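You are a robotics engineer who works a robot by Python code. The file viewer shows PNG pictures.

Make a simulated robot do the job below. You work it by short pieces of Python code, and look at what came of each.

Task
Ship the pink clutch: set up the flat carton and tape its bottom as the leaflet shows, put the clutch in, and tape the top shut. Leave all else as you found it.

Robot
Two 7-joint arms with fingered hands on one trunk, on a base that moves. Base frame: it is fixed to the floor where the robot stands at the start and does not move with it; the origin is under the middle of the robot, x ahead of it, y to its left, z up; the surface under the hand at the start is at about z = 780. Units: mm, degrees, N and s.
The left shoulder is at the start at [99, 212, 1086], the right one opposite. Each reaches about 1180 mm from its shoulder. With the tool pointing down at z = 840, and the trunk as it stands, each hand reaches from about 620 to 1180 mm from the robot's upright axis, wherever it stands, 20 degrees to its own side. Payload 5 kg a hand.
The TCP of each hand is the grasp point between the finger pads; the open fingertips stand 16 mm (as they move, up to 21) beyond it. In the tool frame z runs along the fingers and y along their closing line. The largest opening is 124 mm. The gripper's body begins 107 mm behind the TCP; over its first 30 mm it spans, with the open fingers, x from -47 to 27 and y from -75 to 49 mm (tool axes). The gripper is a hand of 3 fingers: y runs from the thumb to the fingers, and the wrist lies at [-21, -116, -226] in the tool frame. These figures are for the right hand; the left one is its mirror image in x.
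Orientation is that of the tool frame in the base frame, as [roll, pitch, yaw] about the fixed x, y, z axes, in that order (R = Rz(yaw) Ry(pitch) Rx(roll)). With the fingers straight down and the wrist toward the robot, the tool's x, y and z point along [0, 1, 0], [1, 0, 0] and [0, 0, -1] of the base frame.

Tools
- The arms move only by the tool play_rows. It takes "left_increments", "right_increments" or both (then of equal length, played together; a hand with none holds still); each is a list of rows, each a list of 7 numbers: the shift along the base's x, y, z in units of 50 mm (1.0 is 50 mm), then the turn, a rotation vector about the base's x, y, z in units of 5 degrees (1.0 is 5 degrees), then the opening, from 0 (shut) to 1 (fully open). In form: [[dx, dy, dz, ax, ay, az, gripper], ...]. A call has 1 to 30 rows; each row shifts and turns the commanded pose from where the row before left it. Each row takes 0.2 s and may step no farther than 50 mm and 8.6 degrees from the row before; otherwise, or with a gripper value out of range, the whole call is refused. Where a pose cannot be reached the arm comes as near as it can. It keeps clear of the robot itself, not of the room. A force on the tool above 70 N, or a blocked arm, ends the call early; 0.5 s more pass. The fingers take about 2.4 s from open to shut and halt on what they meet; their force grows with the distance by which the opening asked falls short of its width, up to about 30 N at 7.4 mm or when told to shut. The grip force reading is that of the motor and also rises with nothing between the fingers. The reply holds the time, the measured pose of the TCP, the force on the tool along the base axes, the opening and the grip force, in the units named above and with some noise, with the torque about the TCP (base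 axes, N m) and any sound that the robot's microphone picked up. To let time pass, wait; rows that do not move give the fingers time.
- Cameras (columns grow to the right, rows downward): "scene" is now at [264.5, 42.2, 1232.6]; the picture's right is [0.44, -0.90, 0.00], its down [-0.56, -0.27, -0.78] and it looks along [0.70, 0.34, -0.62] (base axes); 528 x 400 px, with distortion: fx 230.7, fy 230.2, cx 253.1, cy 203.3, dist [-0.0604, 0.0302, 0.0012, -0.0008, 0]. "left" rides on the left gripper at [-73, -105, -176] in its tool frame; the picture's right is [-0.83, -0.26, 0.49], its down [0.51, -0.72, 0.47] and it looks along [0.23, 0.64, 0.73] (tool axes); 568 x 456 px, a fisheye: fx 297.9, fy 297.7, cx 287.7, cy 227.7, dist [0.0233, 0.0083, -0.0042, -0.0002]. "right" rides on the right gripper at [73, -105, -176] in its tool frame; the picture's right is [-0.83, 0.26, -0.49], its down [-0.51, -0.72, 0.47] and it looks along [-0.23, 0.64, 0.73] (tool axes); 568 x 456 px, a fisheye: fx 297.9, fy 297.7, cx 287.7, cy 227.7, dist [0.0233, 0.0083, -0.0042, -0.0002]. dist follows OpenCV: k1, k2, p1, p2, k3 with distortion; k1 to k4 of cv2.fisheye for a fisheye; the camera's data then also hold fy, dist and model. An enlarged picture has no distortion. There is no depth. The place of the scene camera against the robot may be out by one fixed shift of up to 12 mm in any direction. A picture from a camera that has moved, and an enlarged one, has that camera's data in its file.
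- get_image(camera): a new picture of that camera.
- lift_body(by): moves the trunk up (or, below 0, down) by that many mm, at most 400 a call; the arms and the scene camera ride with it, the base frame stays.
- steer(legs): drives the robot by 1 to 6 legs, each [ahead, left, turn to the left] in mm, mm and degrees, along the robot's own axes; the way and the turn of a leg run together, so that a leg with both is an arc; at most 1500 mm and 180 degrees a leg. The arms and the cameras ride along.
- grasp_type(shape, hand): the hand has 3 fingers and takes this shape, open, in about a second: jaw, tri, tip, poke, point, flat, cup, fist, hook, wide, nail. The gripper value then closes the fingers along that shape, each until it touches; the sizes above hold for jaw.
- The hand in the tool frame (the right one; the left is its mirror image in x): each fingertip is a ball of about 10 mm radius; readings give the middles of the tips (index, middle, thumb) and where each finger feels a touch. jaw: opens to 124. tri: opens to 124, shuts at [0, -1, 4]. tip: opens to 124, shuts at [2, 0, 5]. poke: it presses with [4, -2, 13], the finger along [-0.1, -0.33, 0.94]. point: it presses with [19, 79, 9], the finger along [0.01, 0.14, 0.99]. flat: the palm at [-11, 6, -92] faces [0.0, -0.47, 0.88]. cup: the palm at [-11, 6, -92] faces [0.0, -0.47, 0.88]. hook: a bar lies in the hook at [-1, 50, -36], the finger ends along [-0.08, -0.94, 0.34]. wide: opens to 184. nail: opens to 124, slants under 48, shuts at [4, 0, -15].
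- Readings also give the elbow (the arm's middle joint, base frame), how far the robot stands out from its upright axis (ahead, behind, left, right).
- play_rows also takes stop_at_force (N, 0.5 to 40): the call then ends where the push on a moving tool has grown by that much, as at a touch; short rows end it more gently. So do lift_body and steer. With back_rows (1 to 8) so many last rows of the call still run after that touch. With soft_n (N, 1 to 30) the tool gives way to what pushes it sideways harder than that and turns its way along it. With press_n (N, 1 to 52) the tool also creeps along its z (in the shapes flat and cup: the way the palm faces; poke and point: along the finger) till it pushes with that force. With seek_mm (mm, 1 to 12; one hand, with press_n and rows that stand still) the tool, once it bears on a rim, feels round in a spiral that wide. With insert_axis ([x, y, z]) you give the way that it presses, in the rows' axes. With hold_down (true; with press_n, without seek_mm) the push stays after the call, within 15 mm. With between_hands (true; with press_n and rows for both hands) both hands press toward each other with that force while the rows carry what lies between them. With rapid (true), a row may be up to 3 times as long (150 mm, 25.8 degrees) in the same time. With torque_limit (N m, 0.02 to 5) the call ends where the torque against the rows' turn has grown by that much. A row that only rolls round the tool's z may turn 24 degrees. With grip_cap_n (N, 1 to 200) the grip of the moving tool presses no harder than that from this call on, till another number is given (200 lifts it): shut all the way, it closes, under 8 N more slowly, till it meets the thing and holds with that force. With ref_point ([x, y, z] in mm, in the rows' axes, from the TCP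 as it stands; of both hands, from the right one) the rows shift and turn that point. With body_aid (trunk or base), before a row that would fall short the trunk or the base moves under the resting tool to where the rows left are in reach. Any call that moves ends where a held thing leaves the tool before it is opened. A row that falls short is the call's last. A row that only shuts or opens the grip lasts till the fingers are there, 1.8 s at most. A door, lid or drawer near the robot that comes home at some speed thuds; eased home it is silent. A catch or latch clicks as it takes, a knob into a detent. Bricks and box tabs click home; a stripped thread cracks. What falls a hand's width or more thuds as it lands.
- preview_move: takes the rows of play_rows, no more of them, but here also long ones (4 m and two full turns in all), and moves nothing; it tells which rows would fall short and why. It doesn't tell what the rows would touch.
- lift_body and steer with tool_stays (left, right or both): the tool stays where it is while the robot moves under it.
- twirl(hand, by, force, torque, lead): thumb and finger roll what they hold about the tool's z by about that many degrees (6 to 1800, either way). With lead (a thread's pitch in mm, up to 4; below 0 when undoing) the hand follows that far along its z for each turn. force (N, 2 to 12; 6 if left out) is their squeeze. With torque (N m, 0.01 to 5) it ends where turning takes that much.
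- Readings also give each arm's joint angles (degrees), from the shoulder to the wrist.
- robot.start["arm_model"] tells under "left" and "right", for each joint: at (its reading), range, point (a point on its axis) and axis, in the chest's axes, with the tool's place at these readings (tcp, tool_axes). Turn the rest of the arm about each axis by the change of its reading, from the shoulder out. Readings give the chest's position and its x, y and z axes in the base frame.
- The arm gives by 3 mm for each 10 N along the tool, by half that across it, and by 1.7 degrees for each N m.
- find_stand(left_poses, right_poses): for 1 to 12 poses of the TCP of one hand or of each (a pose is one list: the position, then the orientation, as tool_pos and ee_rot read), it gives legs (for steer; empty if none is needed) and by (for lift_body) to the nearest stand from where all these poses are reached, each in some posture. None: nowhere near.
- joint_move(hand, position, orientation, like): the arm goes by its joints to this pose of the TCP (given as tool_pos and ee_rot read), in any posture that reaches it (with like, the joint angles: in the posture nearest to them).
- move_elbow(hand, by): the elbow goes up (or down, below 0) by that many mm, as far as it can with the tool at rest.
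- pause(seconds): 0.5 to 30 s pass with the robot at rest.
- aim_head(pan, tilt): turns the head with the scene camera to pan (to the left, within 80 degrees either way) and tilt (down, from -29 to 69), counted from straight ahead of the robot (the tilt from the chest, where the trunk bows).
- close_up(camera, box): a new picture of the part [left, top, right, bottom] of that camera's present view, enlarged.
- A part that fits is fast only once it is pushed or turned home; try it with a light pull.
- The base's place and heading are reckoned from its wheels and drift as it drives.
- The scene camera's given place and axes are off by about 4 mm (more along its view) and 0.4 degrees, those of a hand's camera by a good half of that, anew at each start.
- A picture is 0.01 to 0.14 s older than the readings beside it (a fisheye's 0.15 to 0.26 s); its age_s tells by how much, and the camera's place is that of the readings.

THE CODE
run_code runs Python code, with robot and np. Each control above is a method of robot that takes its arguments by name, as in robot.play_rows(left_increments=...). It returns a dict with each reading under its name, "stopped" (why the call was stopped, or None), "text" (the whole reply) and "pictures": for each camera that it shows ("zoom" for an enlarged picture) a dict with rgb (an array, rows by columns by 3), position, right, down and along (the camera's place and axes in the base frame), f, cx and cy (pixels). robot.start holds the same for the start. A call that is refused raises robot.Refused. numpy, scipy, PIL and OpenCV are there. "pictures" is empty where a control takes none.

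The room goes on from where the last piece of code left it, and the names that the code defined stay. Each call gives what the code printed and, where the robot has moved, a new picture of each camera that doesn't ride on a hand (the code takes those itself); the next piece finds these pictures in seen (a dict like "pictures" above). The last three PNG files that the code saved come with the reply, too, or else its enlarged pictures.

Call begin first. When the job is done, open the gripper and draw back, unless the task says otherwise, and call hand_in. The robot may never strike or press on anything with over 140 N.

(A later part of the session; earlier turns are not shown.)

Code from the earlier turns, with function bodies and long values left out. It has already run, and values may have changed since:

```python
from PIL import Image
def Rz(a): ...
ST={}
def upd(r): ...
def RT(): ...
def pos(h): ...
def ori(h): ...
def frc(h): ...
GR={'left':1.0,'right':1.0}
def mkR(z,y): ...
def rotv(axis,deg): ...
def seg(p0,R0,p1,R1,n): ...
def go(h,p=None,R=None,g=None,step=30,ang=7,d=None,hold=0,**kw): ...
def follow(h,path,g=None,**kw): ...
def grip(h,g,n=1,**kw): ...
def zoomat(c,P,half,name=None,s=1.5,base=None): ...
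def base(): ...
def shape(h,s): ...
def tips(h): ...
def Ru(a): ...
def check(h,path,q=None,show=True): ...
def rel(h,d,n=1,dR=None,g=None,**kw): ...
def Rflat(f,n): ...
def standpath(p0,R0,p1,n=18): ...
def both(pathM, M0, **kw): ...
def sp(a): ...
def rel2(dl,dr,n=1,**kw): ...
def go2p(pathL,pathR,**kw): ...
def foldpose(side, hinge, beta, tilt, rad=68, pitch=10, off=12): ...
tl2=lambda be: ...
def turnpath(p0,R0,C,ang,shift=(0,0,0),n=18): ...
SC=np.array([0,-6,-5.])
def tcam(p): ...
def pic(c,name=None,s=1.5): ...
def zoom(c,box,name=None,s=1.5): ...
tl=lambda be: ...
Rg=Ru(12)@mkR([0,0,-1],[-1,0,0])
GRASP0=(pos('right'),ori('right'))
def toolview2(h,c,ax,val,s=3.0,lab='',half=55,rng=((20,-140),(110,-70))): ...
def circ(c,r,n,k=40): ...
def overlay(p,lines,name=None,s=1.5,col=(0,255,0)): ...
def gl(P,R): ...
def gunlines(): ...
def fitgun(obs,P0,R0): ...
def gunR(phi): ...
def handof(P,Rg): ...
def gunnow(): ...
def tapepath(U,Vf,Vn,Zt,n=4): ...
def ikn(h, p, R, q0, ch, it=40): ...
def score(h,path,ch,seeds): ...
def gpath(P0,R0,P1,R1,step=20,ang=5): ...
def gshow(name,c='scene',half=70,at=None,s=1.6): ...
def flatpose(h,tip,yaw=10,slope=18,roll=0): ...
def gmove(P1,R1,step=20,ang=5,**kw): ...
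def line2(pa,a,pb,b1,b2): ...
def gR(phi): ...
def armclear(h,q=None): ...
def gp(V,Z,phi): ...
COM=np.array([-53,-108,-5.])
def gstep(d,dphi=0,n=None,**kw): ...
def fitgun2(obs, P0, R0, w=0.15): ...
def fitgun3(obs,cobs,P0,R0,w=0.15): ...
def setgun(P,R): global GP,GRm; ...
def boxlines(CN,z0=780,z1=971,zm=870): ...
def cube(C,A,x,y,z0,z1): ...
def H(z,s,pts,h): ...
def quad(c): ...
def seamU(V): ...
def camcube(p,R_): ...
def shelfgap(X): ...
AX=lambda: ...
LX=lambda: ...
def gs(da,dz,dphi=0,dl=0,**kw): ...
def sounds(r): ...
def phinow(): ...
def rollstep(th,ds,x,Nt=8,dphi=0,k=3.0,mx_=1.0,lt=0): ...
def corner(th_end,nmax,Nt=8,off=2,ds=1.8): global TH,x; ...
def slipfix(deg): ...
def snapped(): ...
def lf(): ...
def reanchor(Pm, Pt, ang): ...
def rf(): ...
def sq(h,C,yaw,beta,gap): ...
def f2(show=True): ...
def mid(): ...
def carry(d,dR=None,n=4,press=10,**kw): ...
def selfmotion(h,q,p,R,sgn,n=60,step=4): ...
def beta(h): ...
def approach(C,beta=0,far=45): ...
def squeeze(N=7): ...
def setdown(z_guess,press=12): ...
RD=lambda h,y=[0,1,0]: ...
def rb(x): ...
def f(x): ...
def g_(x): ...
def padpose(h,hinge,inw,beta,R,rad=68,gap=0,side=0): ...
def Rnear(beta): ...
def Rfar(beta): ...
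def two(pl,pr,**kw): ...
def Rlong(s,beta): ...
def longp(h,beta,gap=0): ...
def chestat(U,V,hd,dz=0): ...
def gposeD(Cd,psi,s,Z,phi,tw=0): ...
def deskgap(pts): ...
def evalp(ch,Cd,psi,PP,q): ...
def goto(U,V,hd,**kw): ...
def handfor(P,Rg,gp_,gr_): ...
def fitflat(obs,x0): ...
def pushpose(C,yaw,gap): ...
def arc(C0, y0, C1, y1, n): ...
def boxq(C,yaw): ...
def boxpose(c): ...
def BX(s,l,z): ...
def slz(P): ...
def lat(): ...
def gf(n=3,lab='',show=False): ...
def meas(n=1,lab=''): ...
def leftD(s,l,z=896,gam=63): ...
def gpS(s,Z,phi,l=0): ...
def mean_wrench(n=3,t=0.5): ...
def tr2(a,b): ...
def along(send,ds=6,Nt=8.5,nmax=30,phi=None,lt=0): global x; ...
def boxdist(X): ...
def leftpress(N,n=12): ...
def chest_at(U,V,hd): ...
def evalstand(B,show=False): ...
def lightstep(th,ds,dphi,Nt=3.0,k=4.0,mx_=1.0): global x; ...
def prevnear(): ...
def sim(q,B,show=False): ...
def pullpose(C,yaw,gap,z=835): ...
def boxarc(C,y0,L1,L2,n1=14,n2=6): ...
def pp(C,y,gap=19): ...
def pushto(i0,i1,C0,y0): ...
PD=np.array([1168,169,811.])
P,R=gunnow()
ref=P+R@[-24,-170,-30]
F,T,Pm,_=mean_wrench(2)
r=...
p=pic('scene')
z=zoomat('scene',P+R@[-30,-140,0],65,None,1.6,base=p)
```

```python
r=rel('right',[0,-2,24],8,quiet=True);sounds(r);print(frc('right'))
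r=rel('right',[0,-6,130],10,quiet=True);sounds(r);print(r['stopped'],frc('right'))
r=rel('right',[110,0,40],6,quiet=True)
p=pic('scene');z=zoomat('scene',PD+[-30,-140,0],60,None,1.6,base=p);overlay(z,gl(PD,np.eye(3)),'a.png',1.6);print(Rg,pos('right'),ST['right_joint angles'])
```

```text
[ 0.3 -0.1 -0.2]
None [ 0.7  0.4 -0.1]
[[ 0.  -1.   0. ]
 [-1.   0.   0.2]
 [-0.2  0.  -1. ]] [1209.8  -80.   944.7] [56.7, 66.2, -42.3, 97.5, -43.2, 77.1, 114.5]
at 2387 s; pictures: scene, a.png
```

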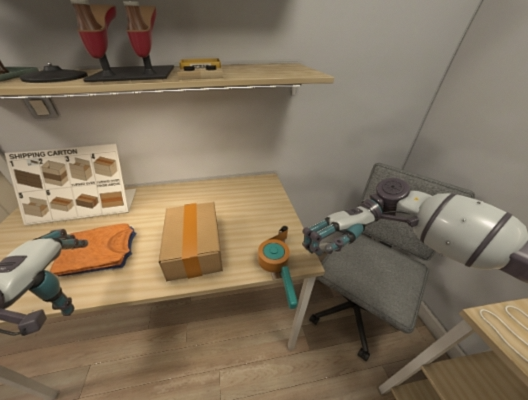

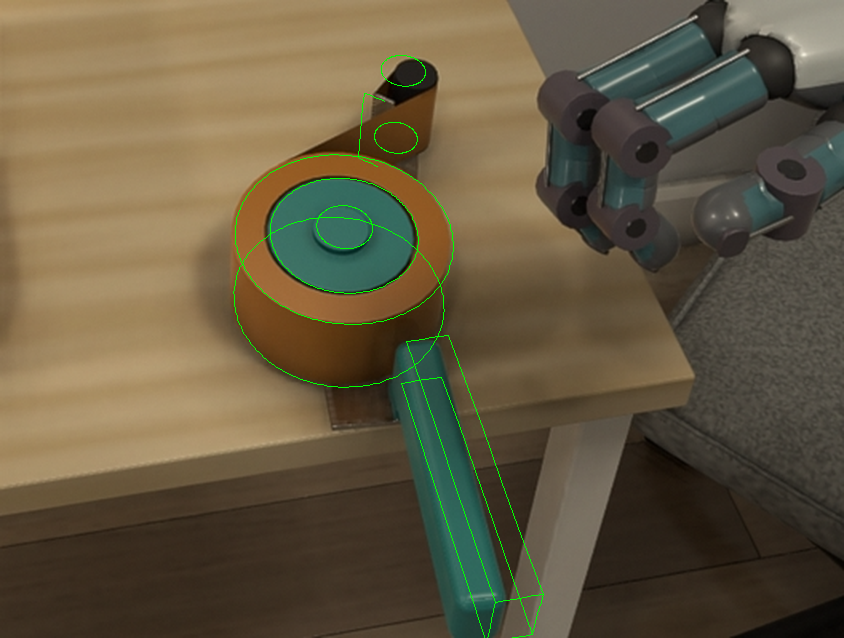

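```python
Pf,Rf=fitflat([(z,'hub',342/1.6,228/1.6),(z,'rtop',412/1.6,76/1.6),(z,[-34.5,-289,16],481/1.6,597/1.6)],[1168,169,0])
r=rel('right',[0,-60,40],4,quiet=True)
r=goto(921,-515,90)
r=shape('right','jaw');r=grip('right',1.0,2,quiet=True)
p=pic('scene');zc=zoomat('scene',[1180,40,800],70,None,base=p);overlay(zc,gl(Pf,Rf)+[[[1000,-7,780],[1270,-7,780],[1270,200,780]]],'b.png',1.6)
ze=zoomat('scene',[750,-7,780],25,None,base=p);overlay(ze,[[[600,-7,780],[900,-7,780]]],'c.png',1.2)
print(pos('right'),ST['right_joint angles'])
```

```text
[1172.6  165.2   -3.8] [1.3 1.2 1.4]
None [ 920.8 -512.6   89.9]
[1211.3  -30.6  983.2] [52.1, 75.2, -40.0, 108.3, -38.2, 72.2, 114.5]
at 2392 s; pictures: scene, b.png, c.png
```

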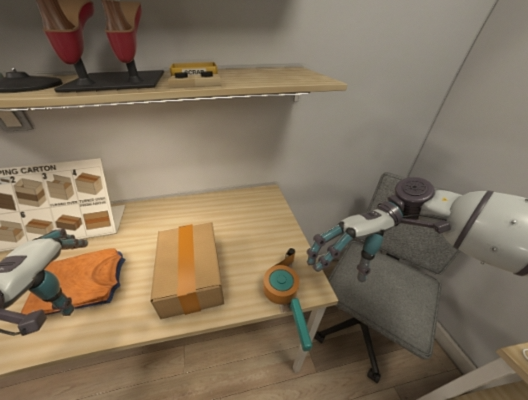

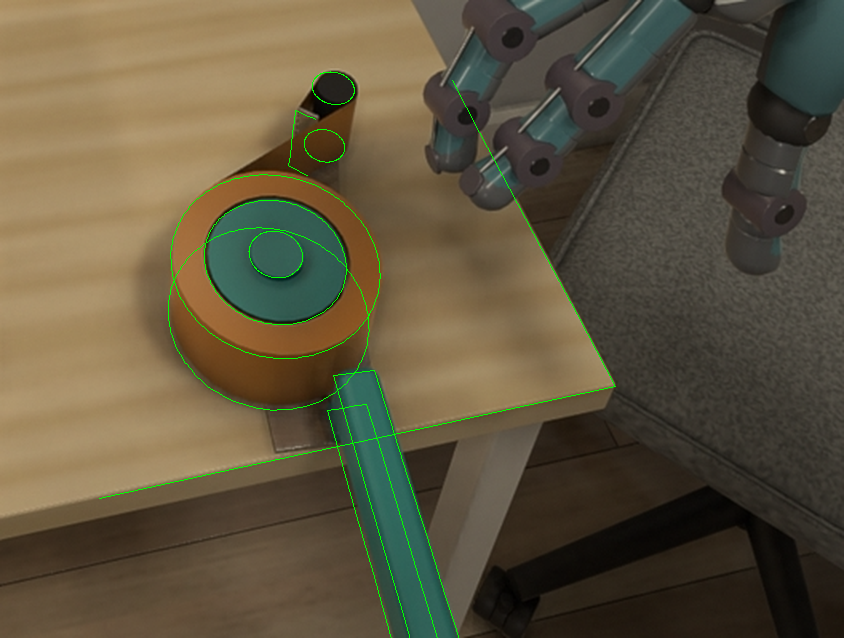

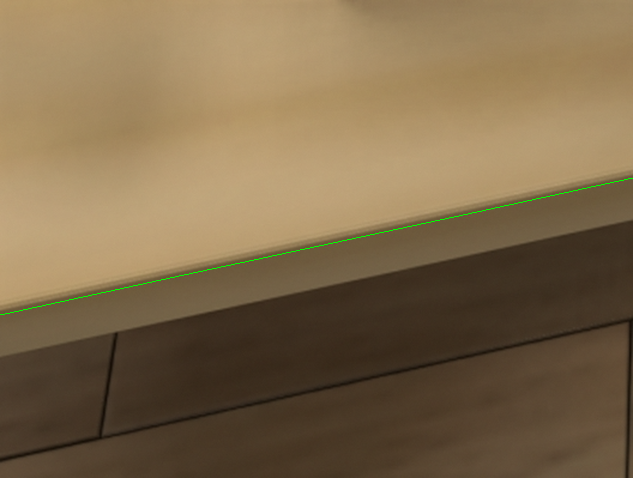

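```python
G1=(Pf+Rf@(GRASP0[0]-[1168,593,811]),Rf@Rg);print(G1[0])
up=-G1[1][:,2]
Ga=(G1[0]+up*110,G1[1])
q=np.array(ST['right_joint angles'])
for nm,path in (('above',seg(pos('right'),ori('right'),*Ga,8)),('down',seg(*Ga,*G1,4)),('slide',seg(*G1,*GRASP0,14))):
    print(nm,end=' ');q,e,m=check('right',path,q)
r=go('right',*Ga,g=0.55,quiet=True);print(r['stopped'],pos('right'))
r=go('right',G1[0]+up*45,G1[1],step=12,quiet=True)
p=pic('scene');z=zoomat('scene',G1[0]+[0,0,20],50,None,base=p);overlay(z,gl(Pf,Rf),'a.png',1.4)
pr=pic('right');overlay(pr,gl(Pf,Rf),'b.png',1.4)
```

```text
[1124.8  -25.6  812.3]
above check right err 0.0 margin 7 q [ 56.  75. -48. 137. -99.  52. 143.] elbow [1588. -352. 1162.]
down check right err 0.0 margin 9 q [  50.   69.  -53.  127. -105.   47.  136.] elbow [1569. -345. 1109.]
slide check right err 0.1 margin 20 q [ 83.  27. -53.  49. -89.  70.  93.] elbow [1325.  -62. 1075.]
None [1123.8  -49.1  920.1]
at 2396 s; pictures: scene, a.png, b.png
```

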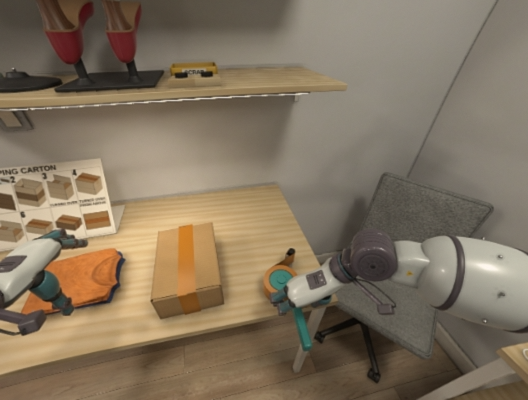

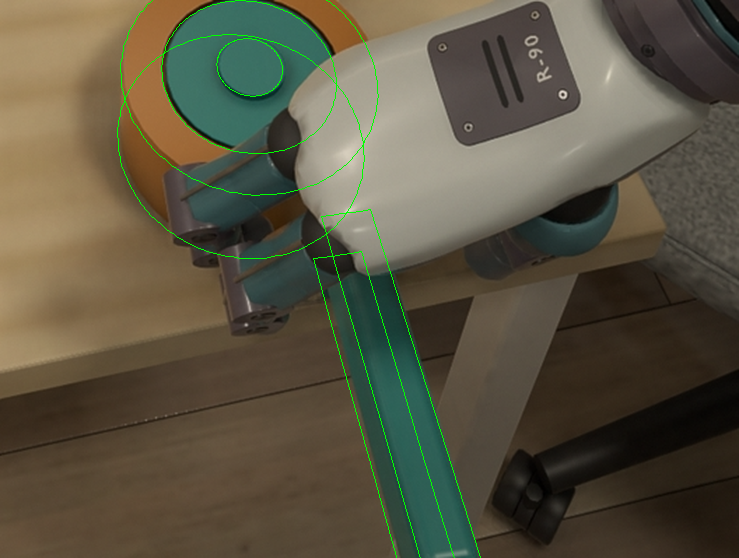

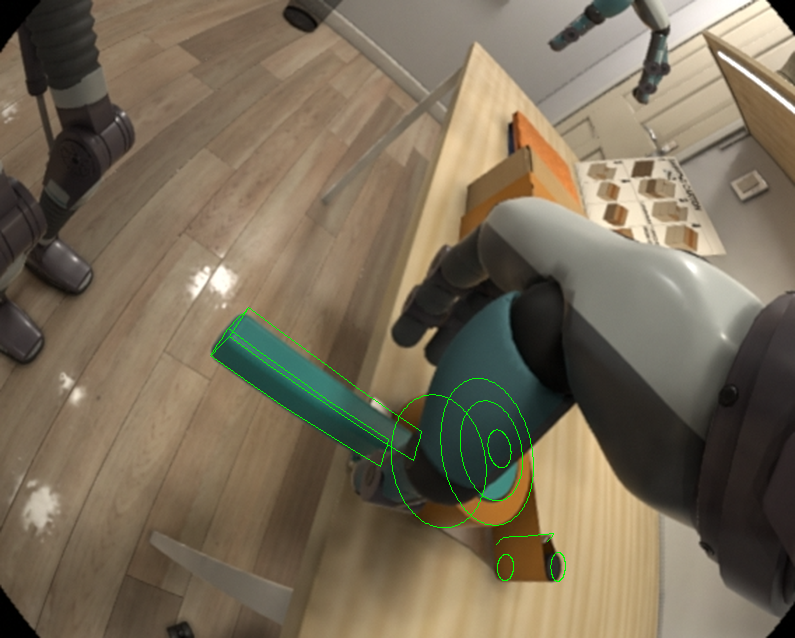

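```python
r=go('right',*G1,step=6,quiet=True,stop_at_force=4);print(r['stopped'],frc('right'),pos('right'))
if not r['stopped']:
    r=grip('right',0.25,2,quiet=True);r=grip('right',0.0,3,quiet=True);sounds(r);print(ST['right_finger_gap'],ST['right_grip_force'],frc('right'),ST['right_touch'])
    setgun(Pf,Rf)
    path=seg(pos('right'),ori('right'),*GRASP0,60)
    r=follow('right',path[:14],quiet=True,stop_at_force=8);sounds(r);print(r['stopped'],frc('right'),pos('right'))
P,R=gunnow();p=pic('scene');z=zoomat('scene',P+R@[-30,-140,0],60,None,base=p);overlay(z,gl(P,R),'a.png',1.4)
pr=pic('right');overlay(pr,gl(P,R),'b.png',1.4)
```

```text
None [ 0.5 -0.7  0.6] [1125.   -24.6  814.1]
15.7 29.9 [-0.3  0.4  0. ] [[9.6, 8.4, 4.1], [-16.7, 7.8, 4.2], [0.5, -14.1, 2.2]]
GP [-189.2  -36.9   40.9] GR [[0.0, -0.98, -0.21], [-1.0, -0.0, -0.0], [0.0, 0.21, -0.98]]
None [-0.5 -0.4 -0.1] [1127.    74.   813.1]
at 2406 s; pictures: scene, a.png, b.png
```

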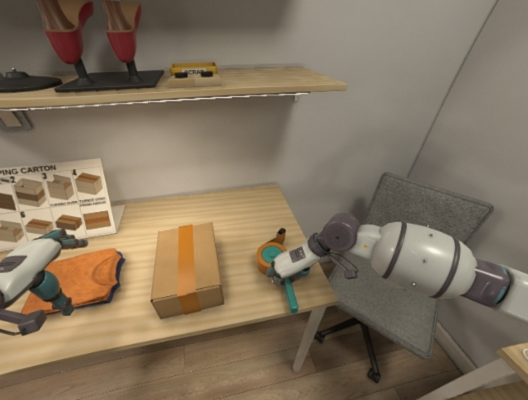

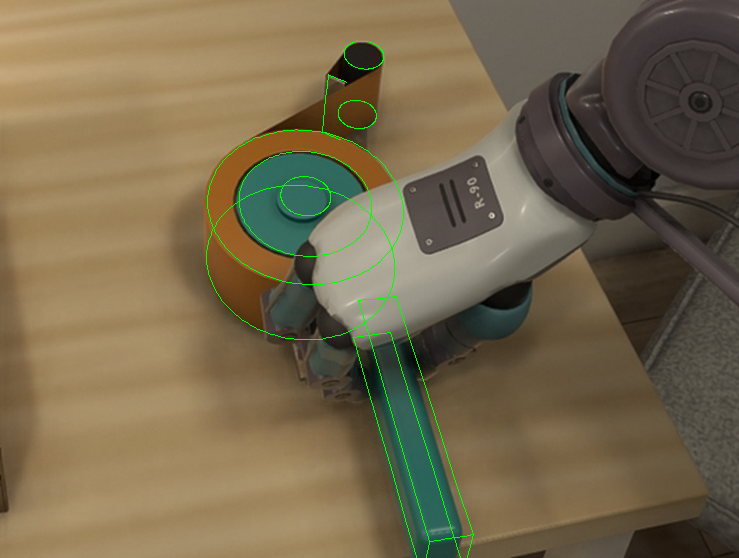

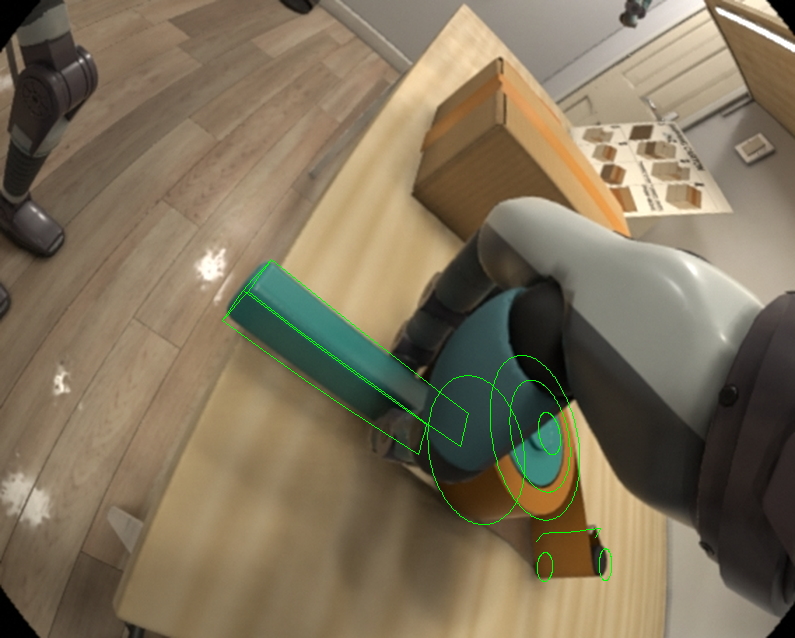

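```python
path=seg(pos('right'),ori('right'),*GRASP0,44)
r=follow('right',path,quiet=True,stop_at_force=8);sounds(r);print(r['stopped'],frc('right'),pos('right'),gunnow()[0])
if not r['stopped']:
    for g in (0.2,0.5): r=grip('right',g,2,quiet=True);sounds(r)
    r=rel('right',-Rg[:,2]*45,6,quiet=True);print(frc('right'))
    r=rel('right',-Rg[:,2]*50,4,quiet=True);sounds(r);print(r['stopped'],frc('right'),pos('right'),ST['right_joint angles'])
PO=np.array([1168,593,811.])
p=pic('scene');z=zoomat('scene',PO+[-30,-140,0],45,None,base=p);overlay(z,gl(PO,np.eye(3)),'a.png',1.4)
pr=pic('right');overlay(pr,gl(PO,np.eye(3)),'b.png',1.6)
```

```text
None [0.4 0.  0.9] [1134.5  397.3  811.2] [1171.8  590.8  812.1]
[ 0.1  0.4 -0.3]
None [ 0.1 -0.5 -0.6] [1133.3  377.5  906.2] [85.1, 32.8, -52.0, 62.8, -89.7, 74.2, 103.4]
at 2426 s; pictures: scene, a.png, b.png
```

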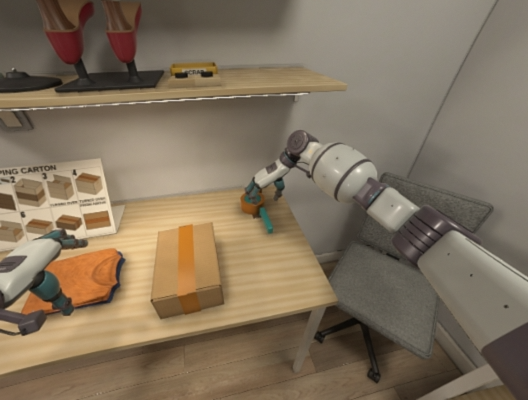

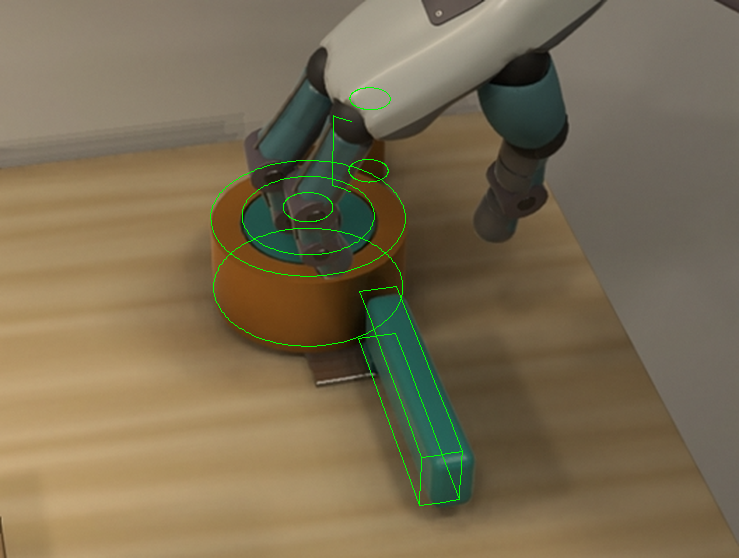

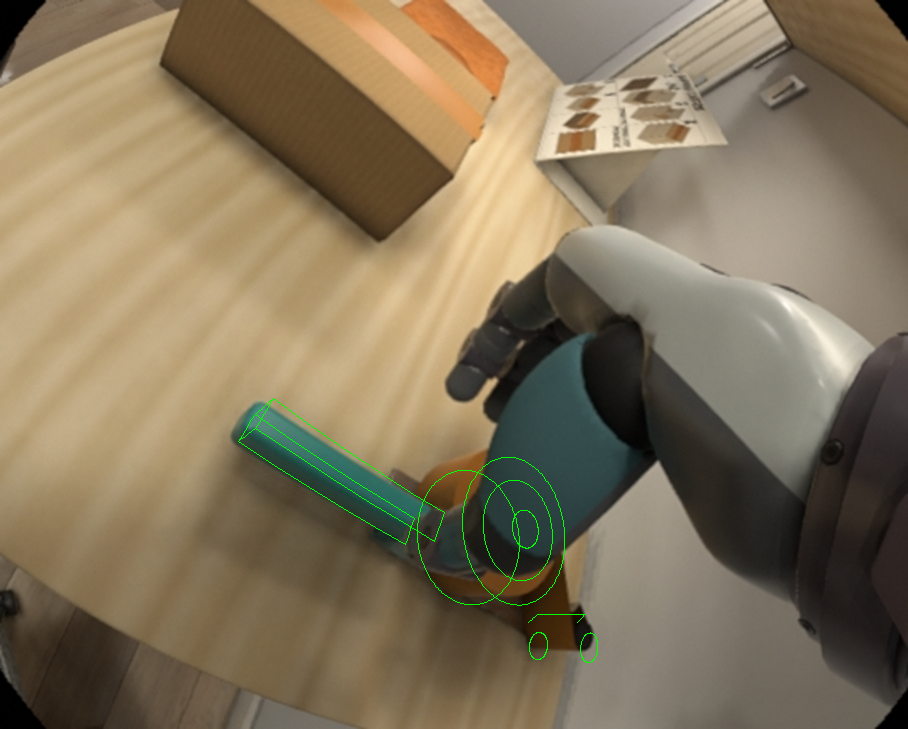

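```python
Rv=Ru(-12)@mkR([0,0,-1],[-1,0,0])
path=seg(pos('right'),ori('right'),np.array([1050,330,950.]),Rg,4);path+=seg(*path[-1],np.array([960,325,950.]),Rv,6);q,e,m=check('right',path)
if e<3:
    r=follow('right',path,quiet=True);print(r['stopped'],ST['right_joint angles'])
    r=upd(robot.steer(legs=[[115,0,0]]));print(r['stopped'],base(),pos('right'))
    r=rel('right',[-20,0,-80],6,quiet=True,stop_at_force=4);print(r['stopped'],pos('right'),ST['right_joint angles'])
    pr=pic('right','a.png',1.6);z=zoomat('right',[835,308,830],110,'b.png',1.4,base=pr)
```

```text
check right err 0.0 margin 27 q [ 92.  18. -57.  54. -85.  88. 123.] elbow [1251.  -12. 1128.]
None [92.5, 17.5, -56.9, 52.7, -84.3, 88.7, 123.1]
None [ 921.8 -399.    89.8] [960.1 440.9 950.1]
None [941.9 441.6 869.3] [89.2, 14.3, -58.6, 46.9, -85.7, 84.3, 118.0]
at 2434 s; pictures: scene, a.png, b.png
```

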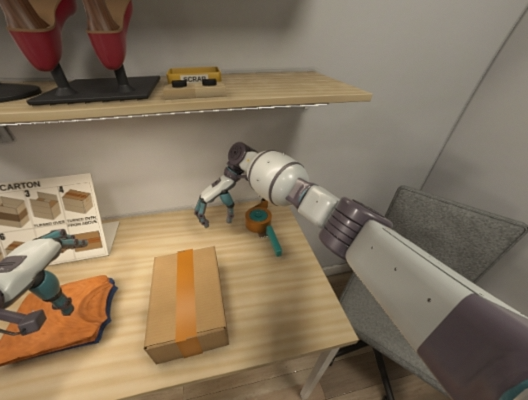

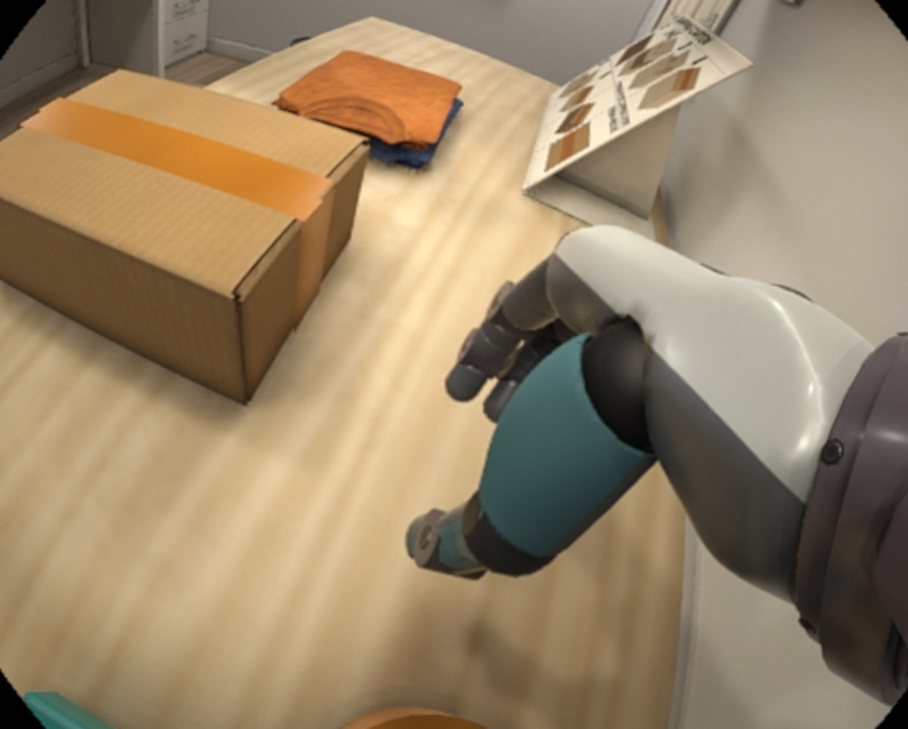

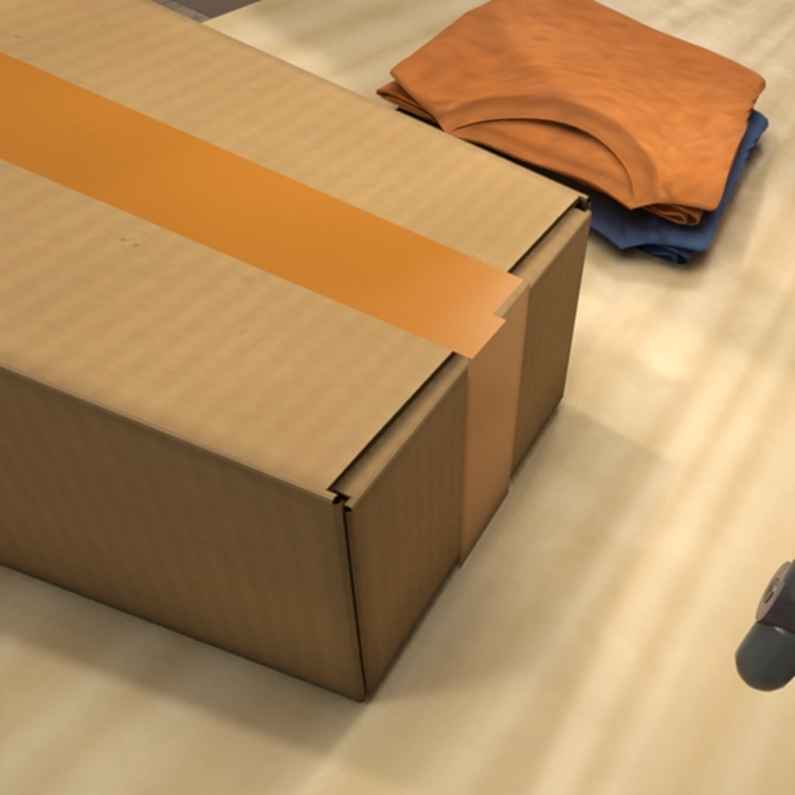

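```python
r=rel('right',[20,0,95],6,quiet=True);print(r['stopped'])
r=upd(robot.steer(legs=[[-330,0,0]]));print(r['stopped'],base())
b=base()
path=seg(pos('right'),ori('right'),np.array([1180,-150,1010.]),Rz(-45)@mkR([0,0,-1],[-1,0,0]),10);q,e,m=check('right',path)
if e<3: r=follow('right',path,g=1.0,quiet=True);print(r['stopped'],pos('right'))
else: r=grip('right',1.0,2,quiet=True)
r=upd(robot.aim_head(pan=10,tilt=28))
p=pic('scene','a.png',2)
Image.fromarray(robot.start['pictures']['scene']['rgb']).resize((1056,800),Image.LANCZOS).save('b.png')
z=zoomat('scene',[800,280,830],125,'c.png',2,base=p);print(pos('left'),pos('right'),ST['left_finger_gap'],ST['right_finger_gap'])
```

```text
None
None [ 919.2 -730.6   89.8]
check right err 0.3 margin 4 q [  44.   32.    2.  127. -120.  104.  168.] elbow [1388. -498.  912.]
None [1180.3 -152.  1011.4]
[ 609.9 -156.2 1011.6] [1180.3 -152.2 1011.5] 121.9 122.4
at 2444 s; pictures: scene, a.png, b.png, c.png
```

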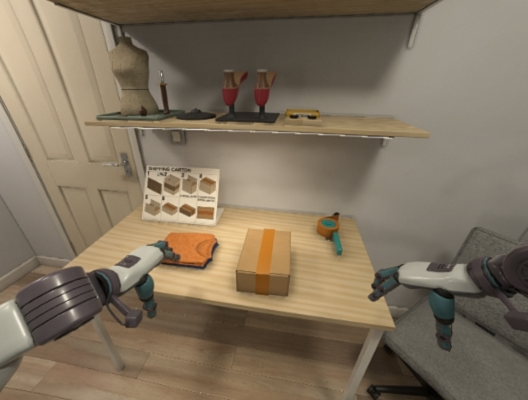

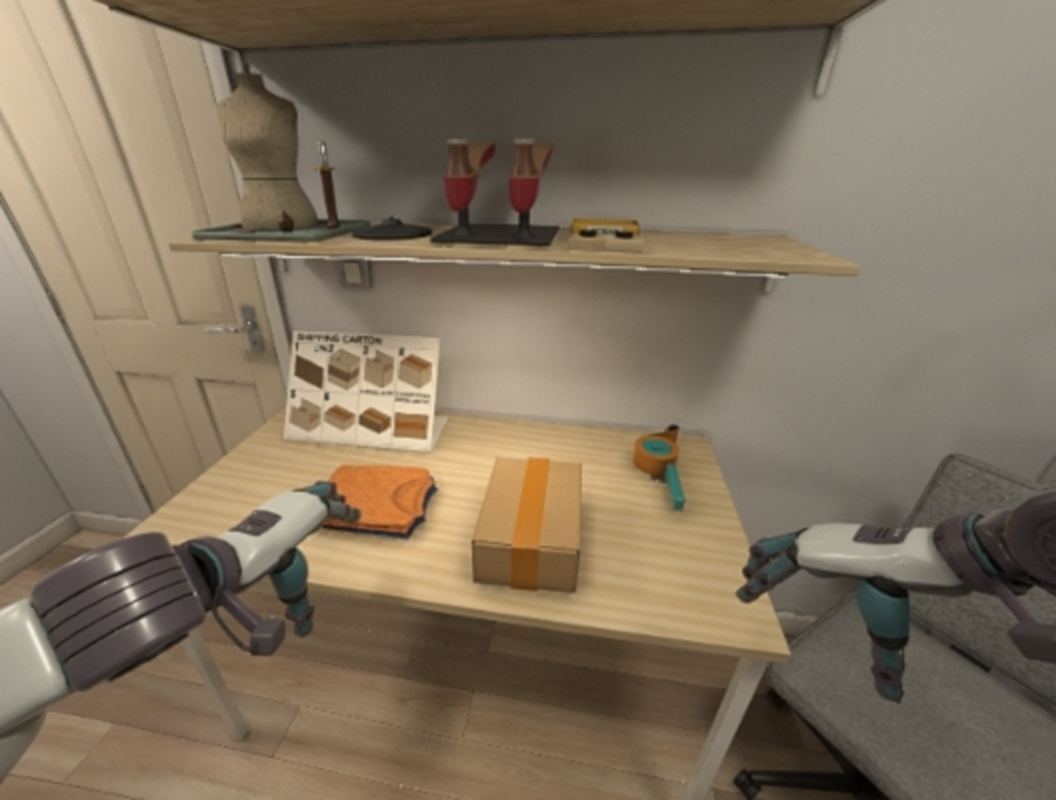

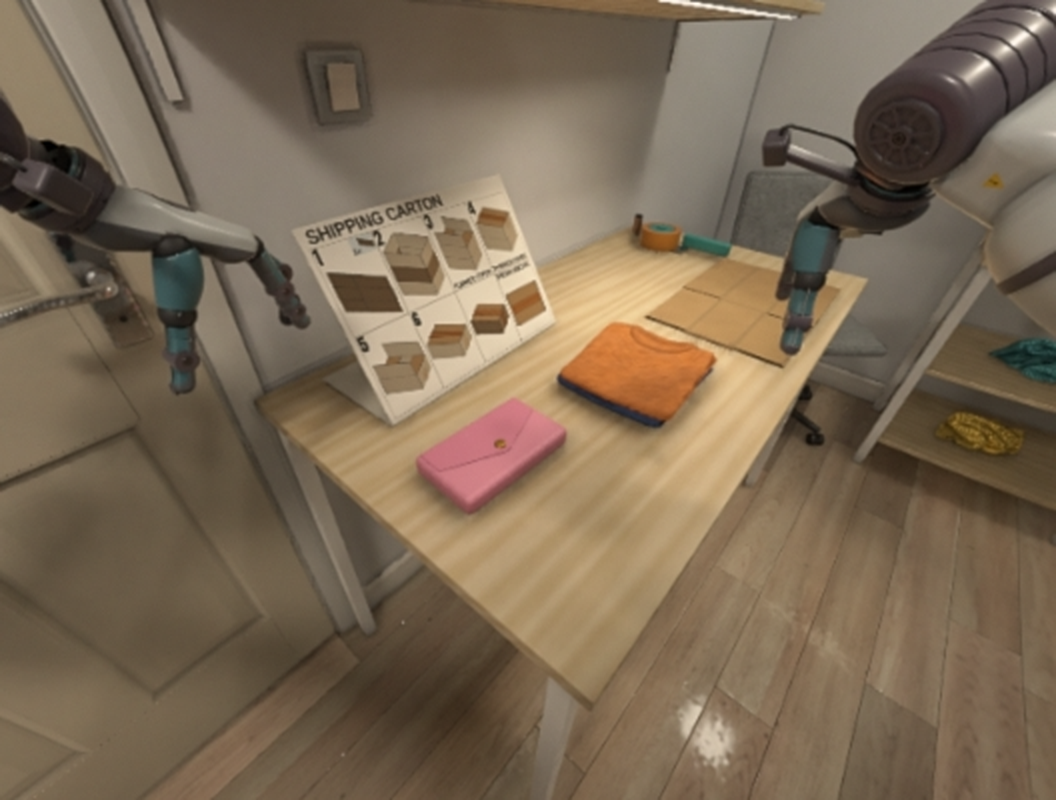

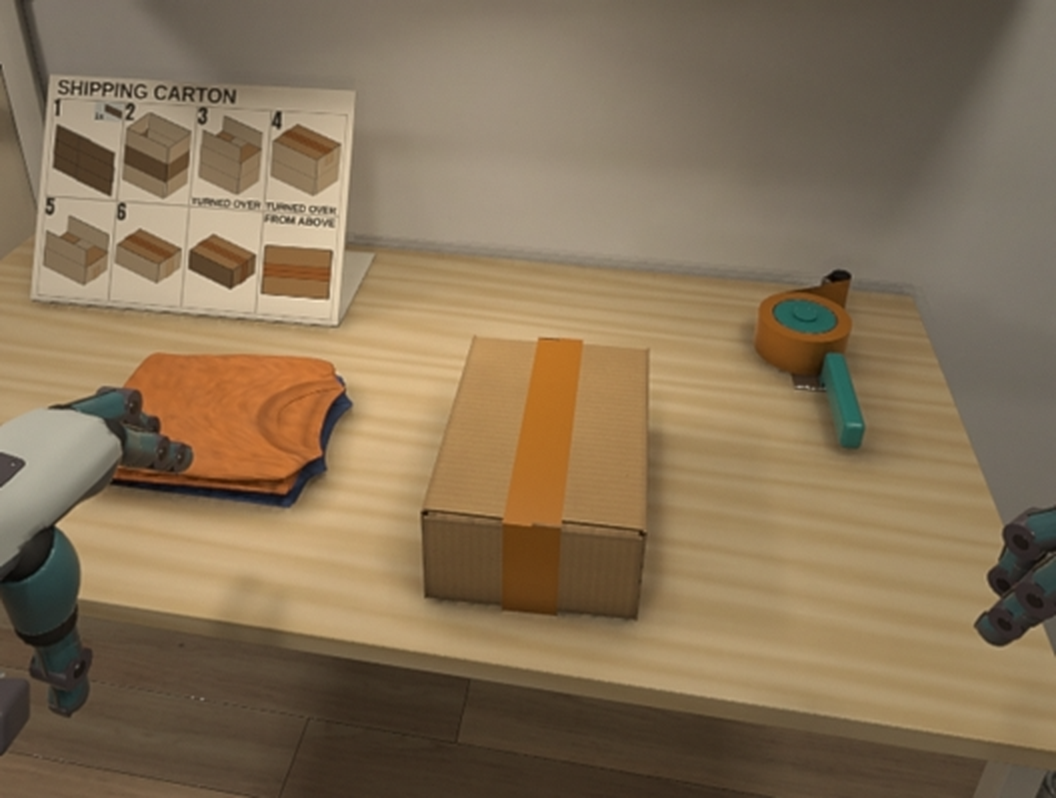

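```python
p0=tcam(robot.start['pictures']['scene']);p0['position']=p0['position']+SC
def hh(p_,s_,uv,h): return H(p_,s_,[uv],h)[0]
def frame(cR,cL):
    e=(cR-cL)/np.linalg.norm(cR-cL);return lambda X:np.array([1270+(X-cR)@e,-7+(X-cR)@[-e[1],e[0]]]).round()
f0=frame(hh(p0,2,(867,279),780),hh(p0,2,(592,697),780))
print('start: roll',f0(hh(p0,2,(661,228),837)),'butt',f0(hh(p0,2,(729,246),820)),'leaflet corner',f0(hh(p0,2,(556,321),780)),'shirt corner',f0(hh(p0,2,(660,428),780)))
f1=frame(hh(p,2,(790,653),780),hh(p,2,(330,591),780))
print('now: roll',f1(hh(z,2,(805,314),837)),'butt',f1(hh(z,2,(852,432),820)),'leaflet corner',f1(hh(z,2,(338,324),780)))
r=upd(robot.pause(seconds=10));sounds(r)
z2=zoomat('scene',[835,178,850],50,'a.png',1.8)
```

```text
start: roll [1098.  488.] butt [1138.  309.] leaflet corner [554. 437.] shirt corner [389. 120.]
now: roll [1115.  485.] butt [1140.  293.] leaflet corner [543. 459.]
at 2454 s; pictures: scene, a.png
```

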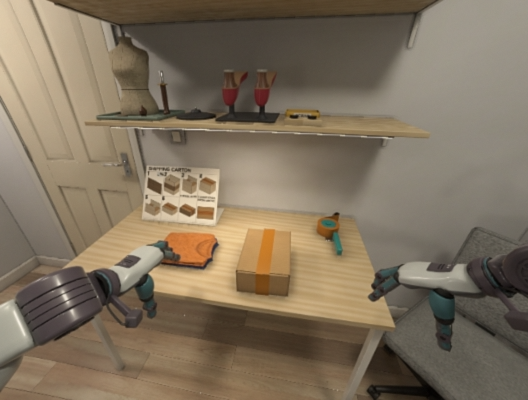

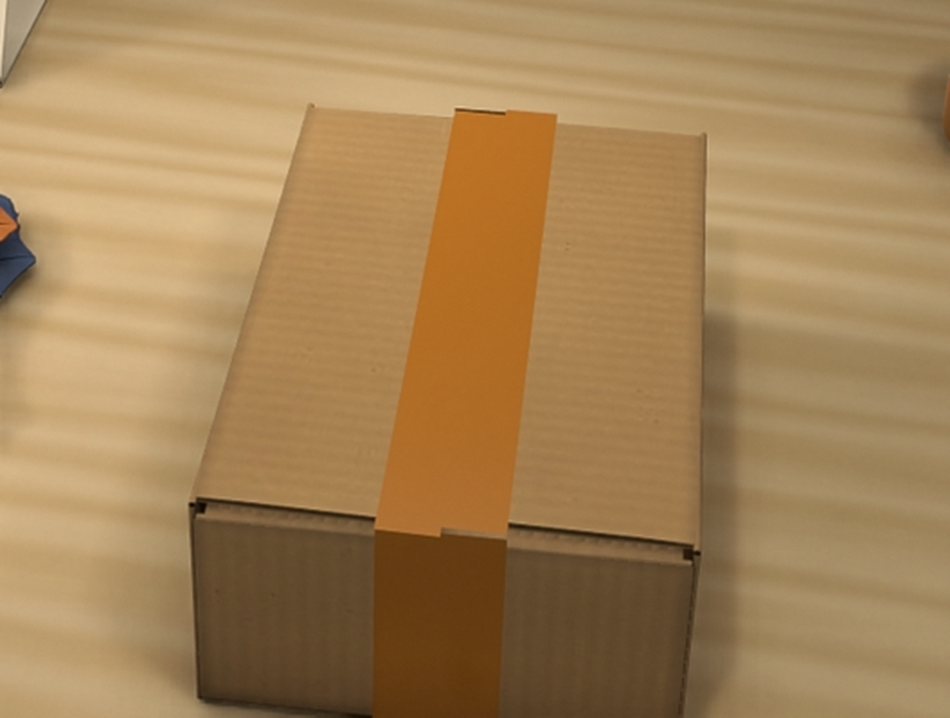

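Request:
hand_in()

```text
Handed in.
```

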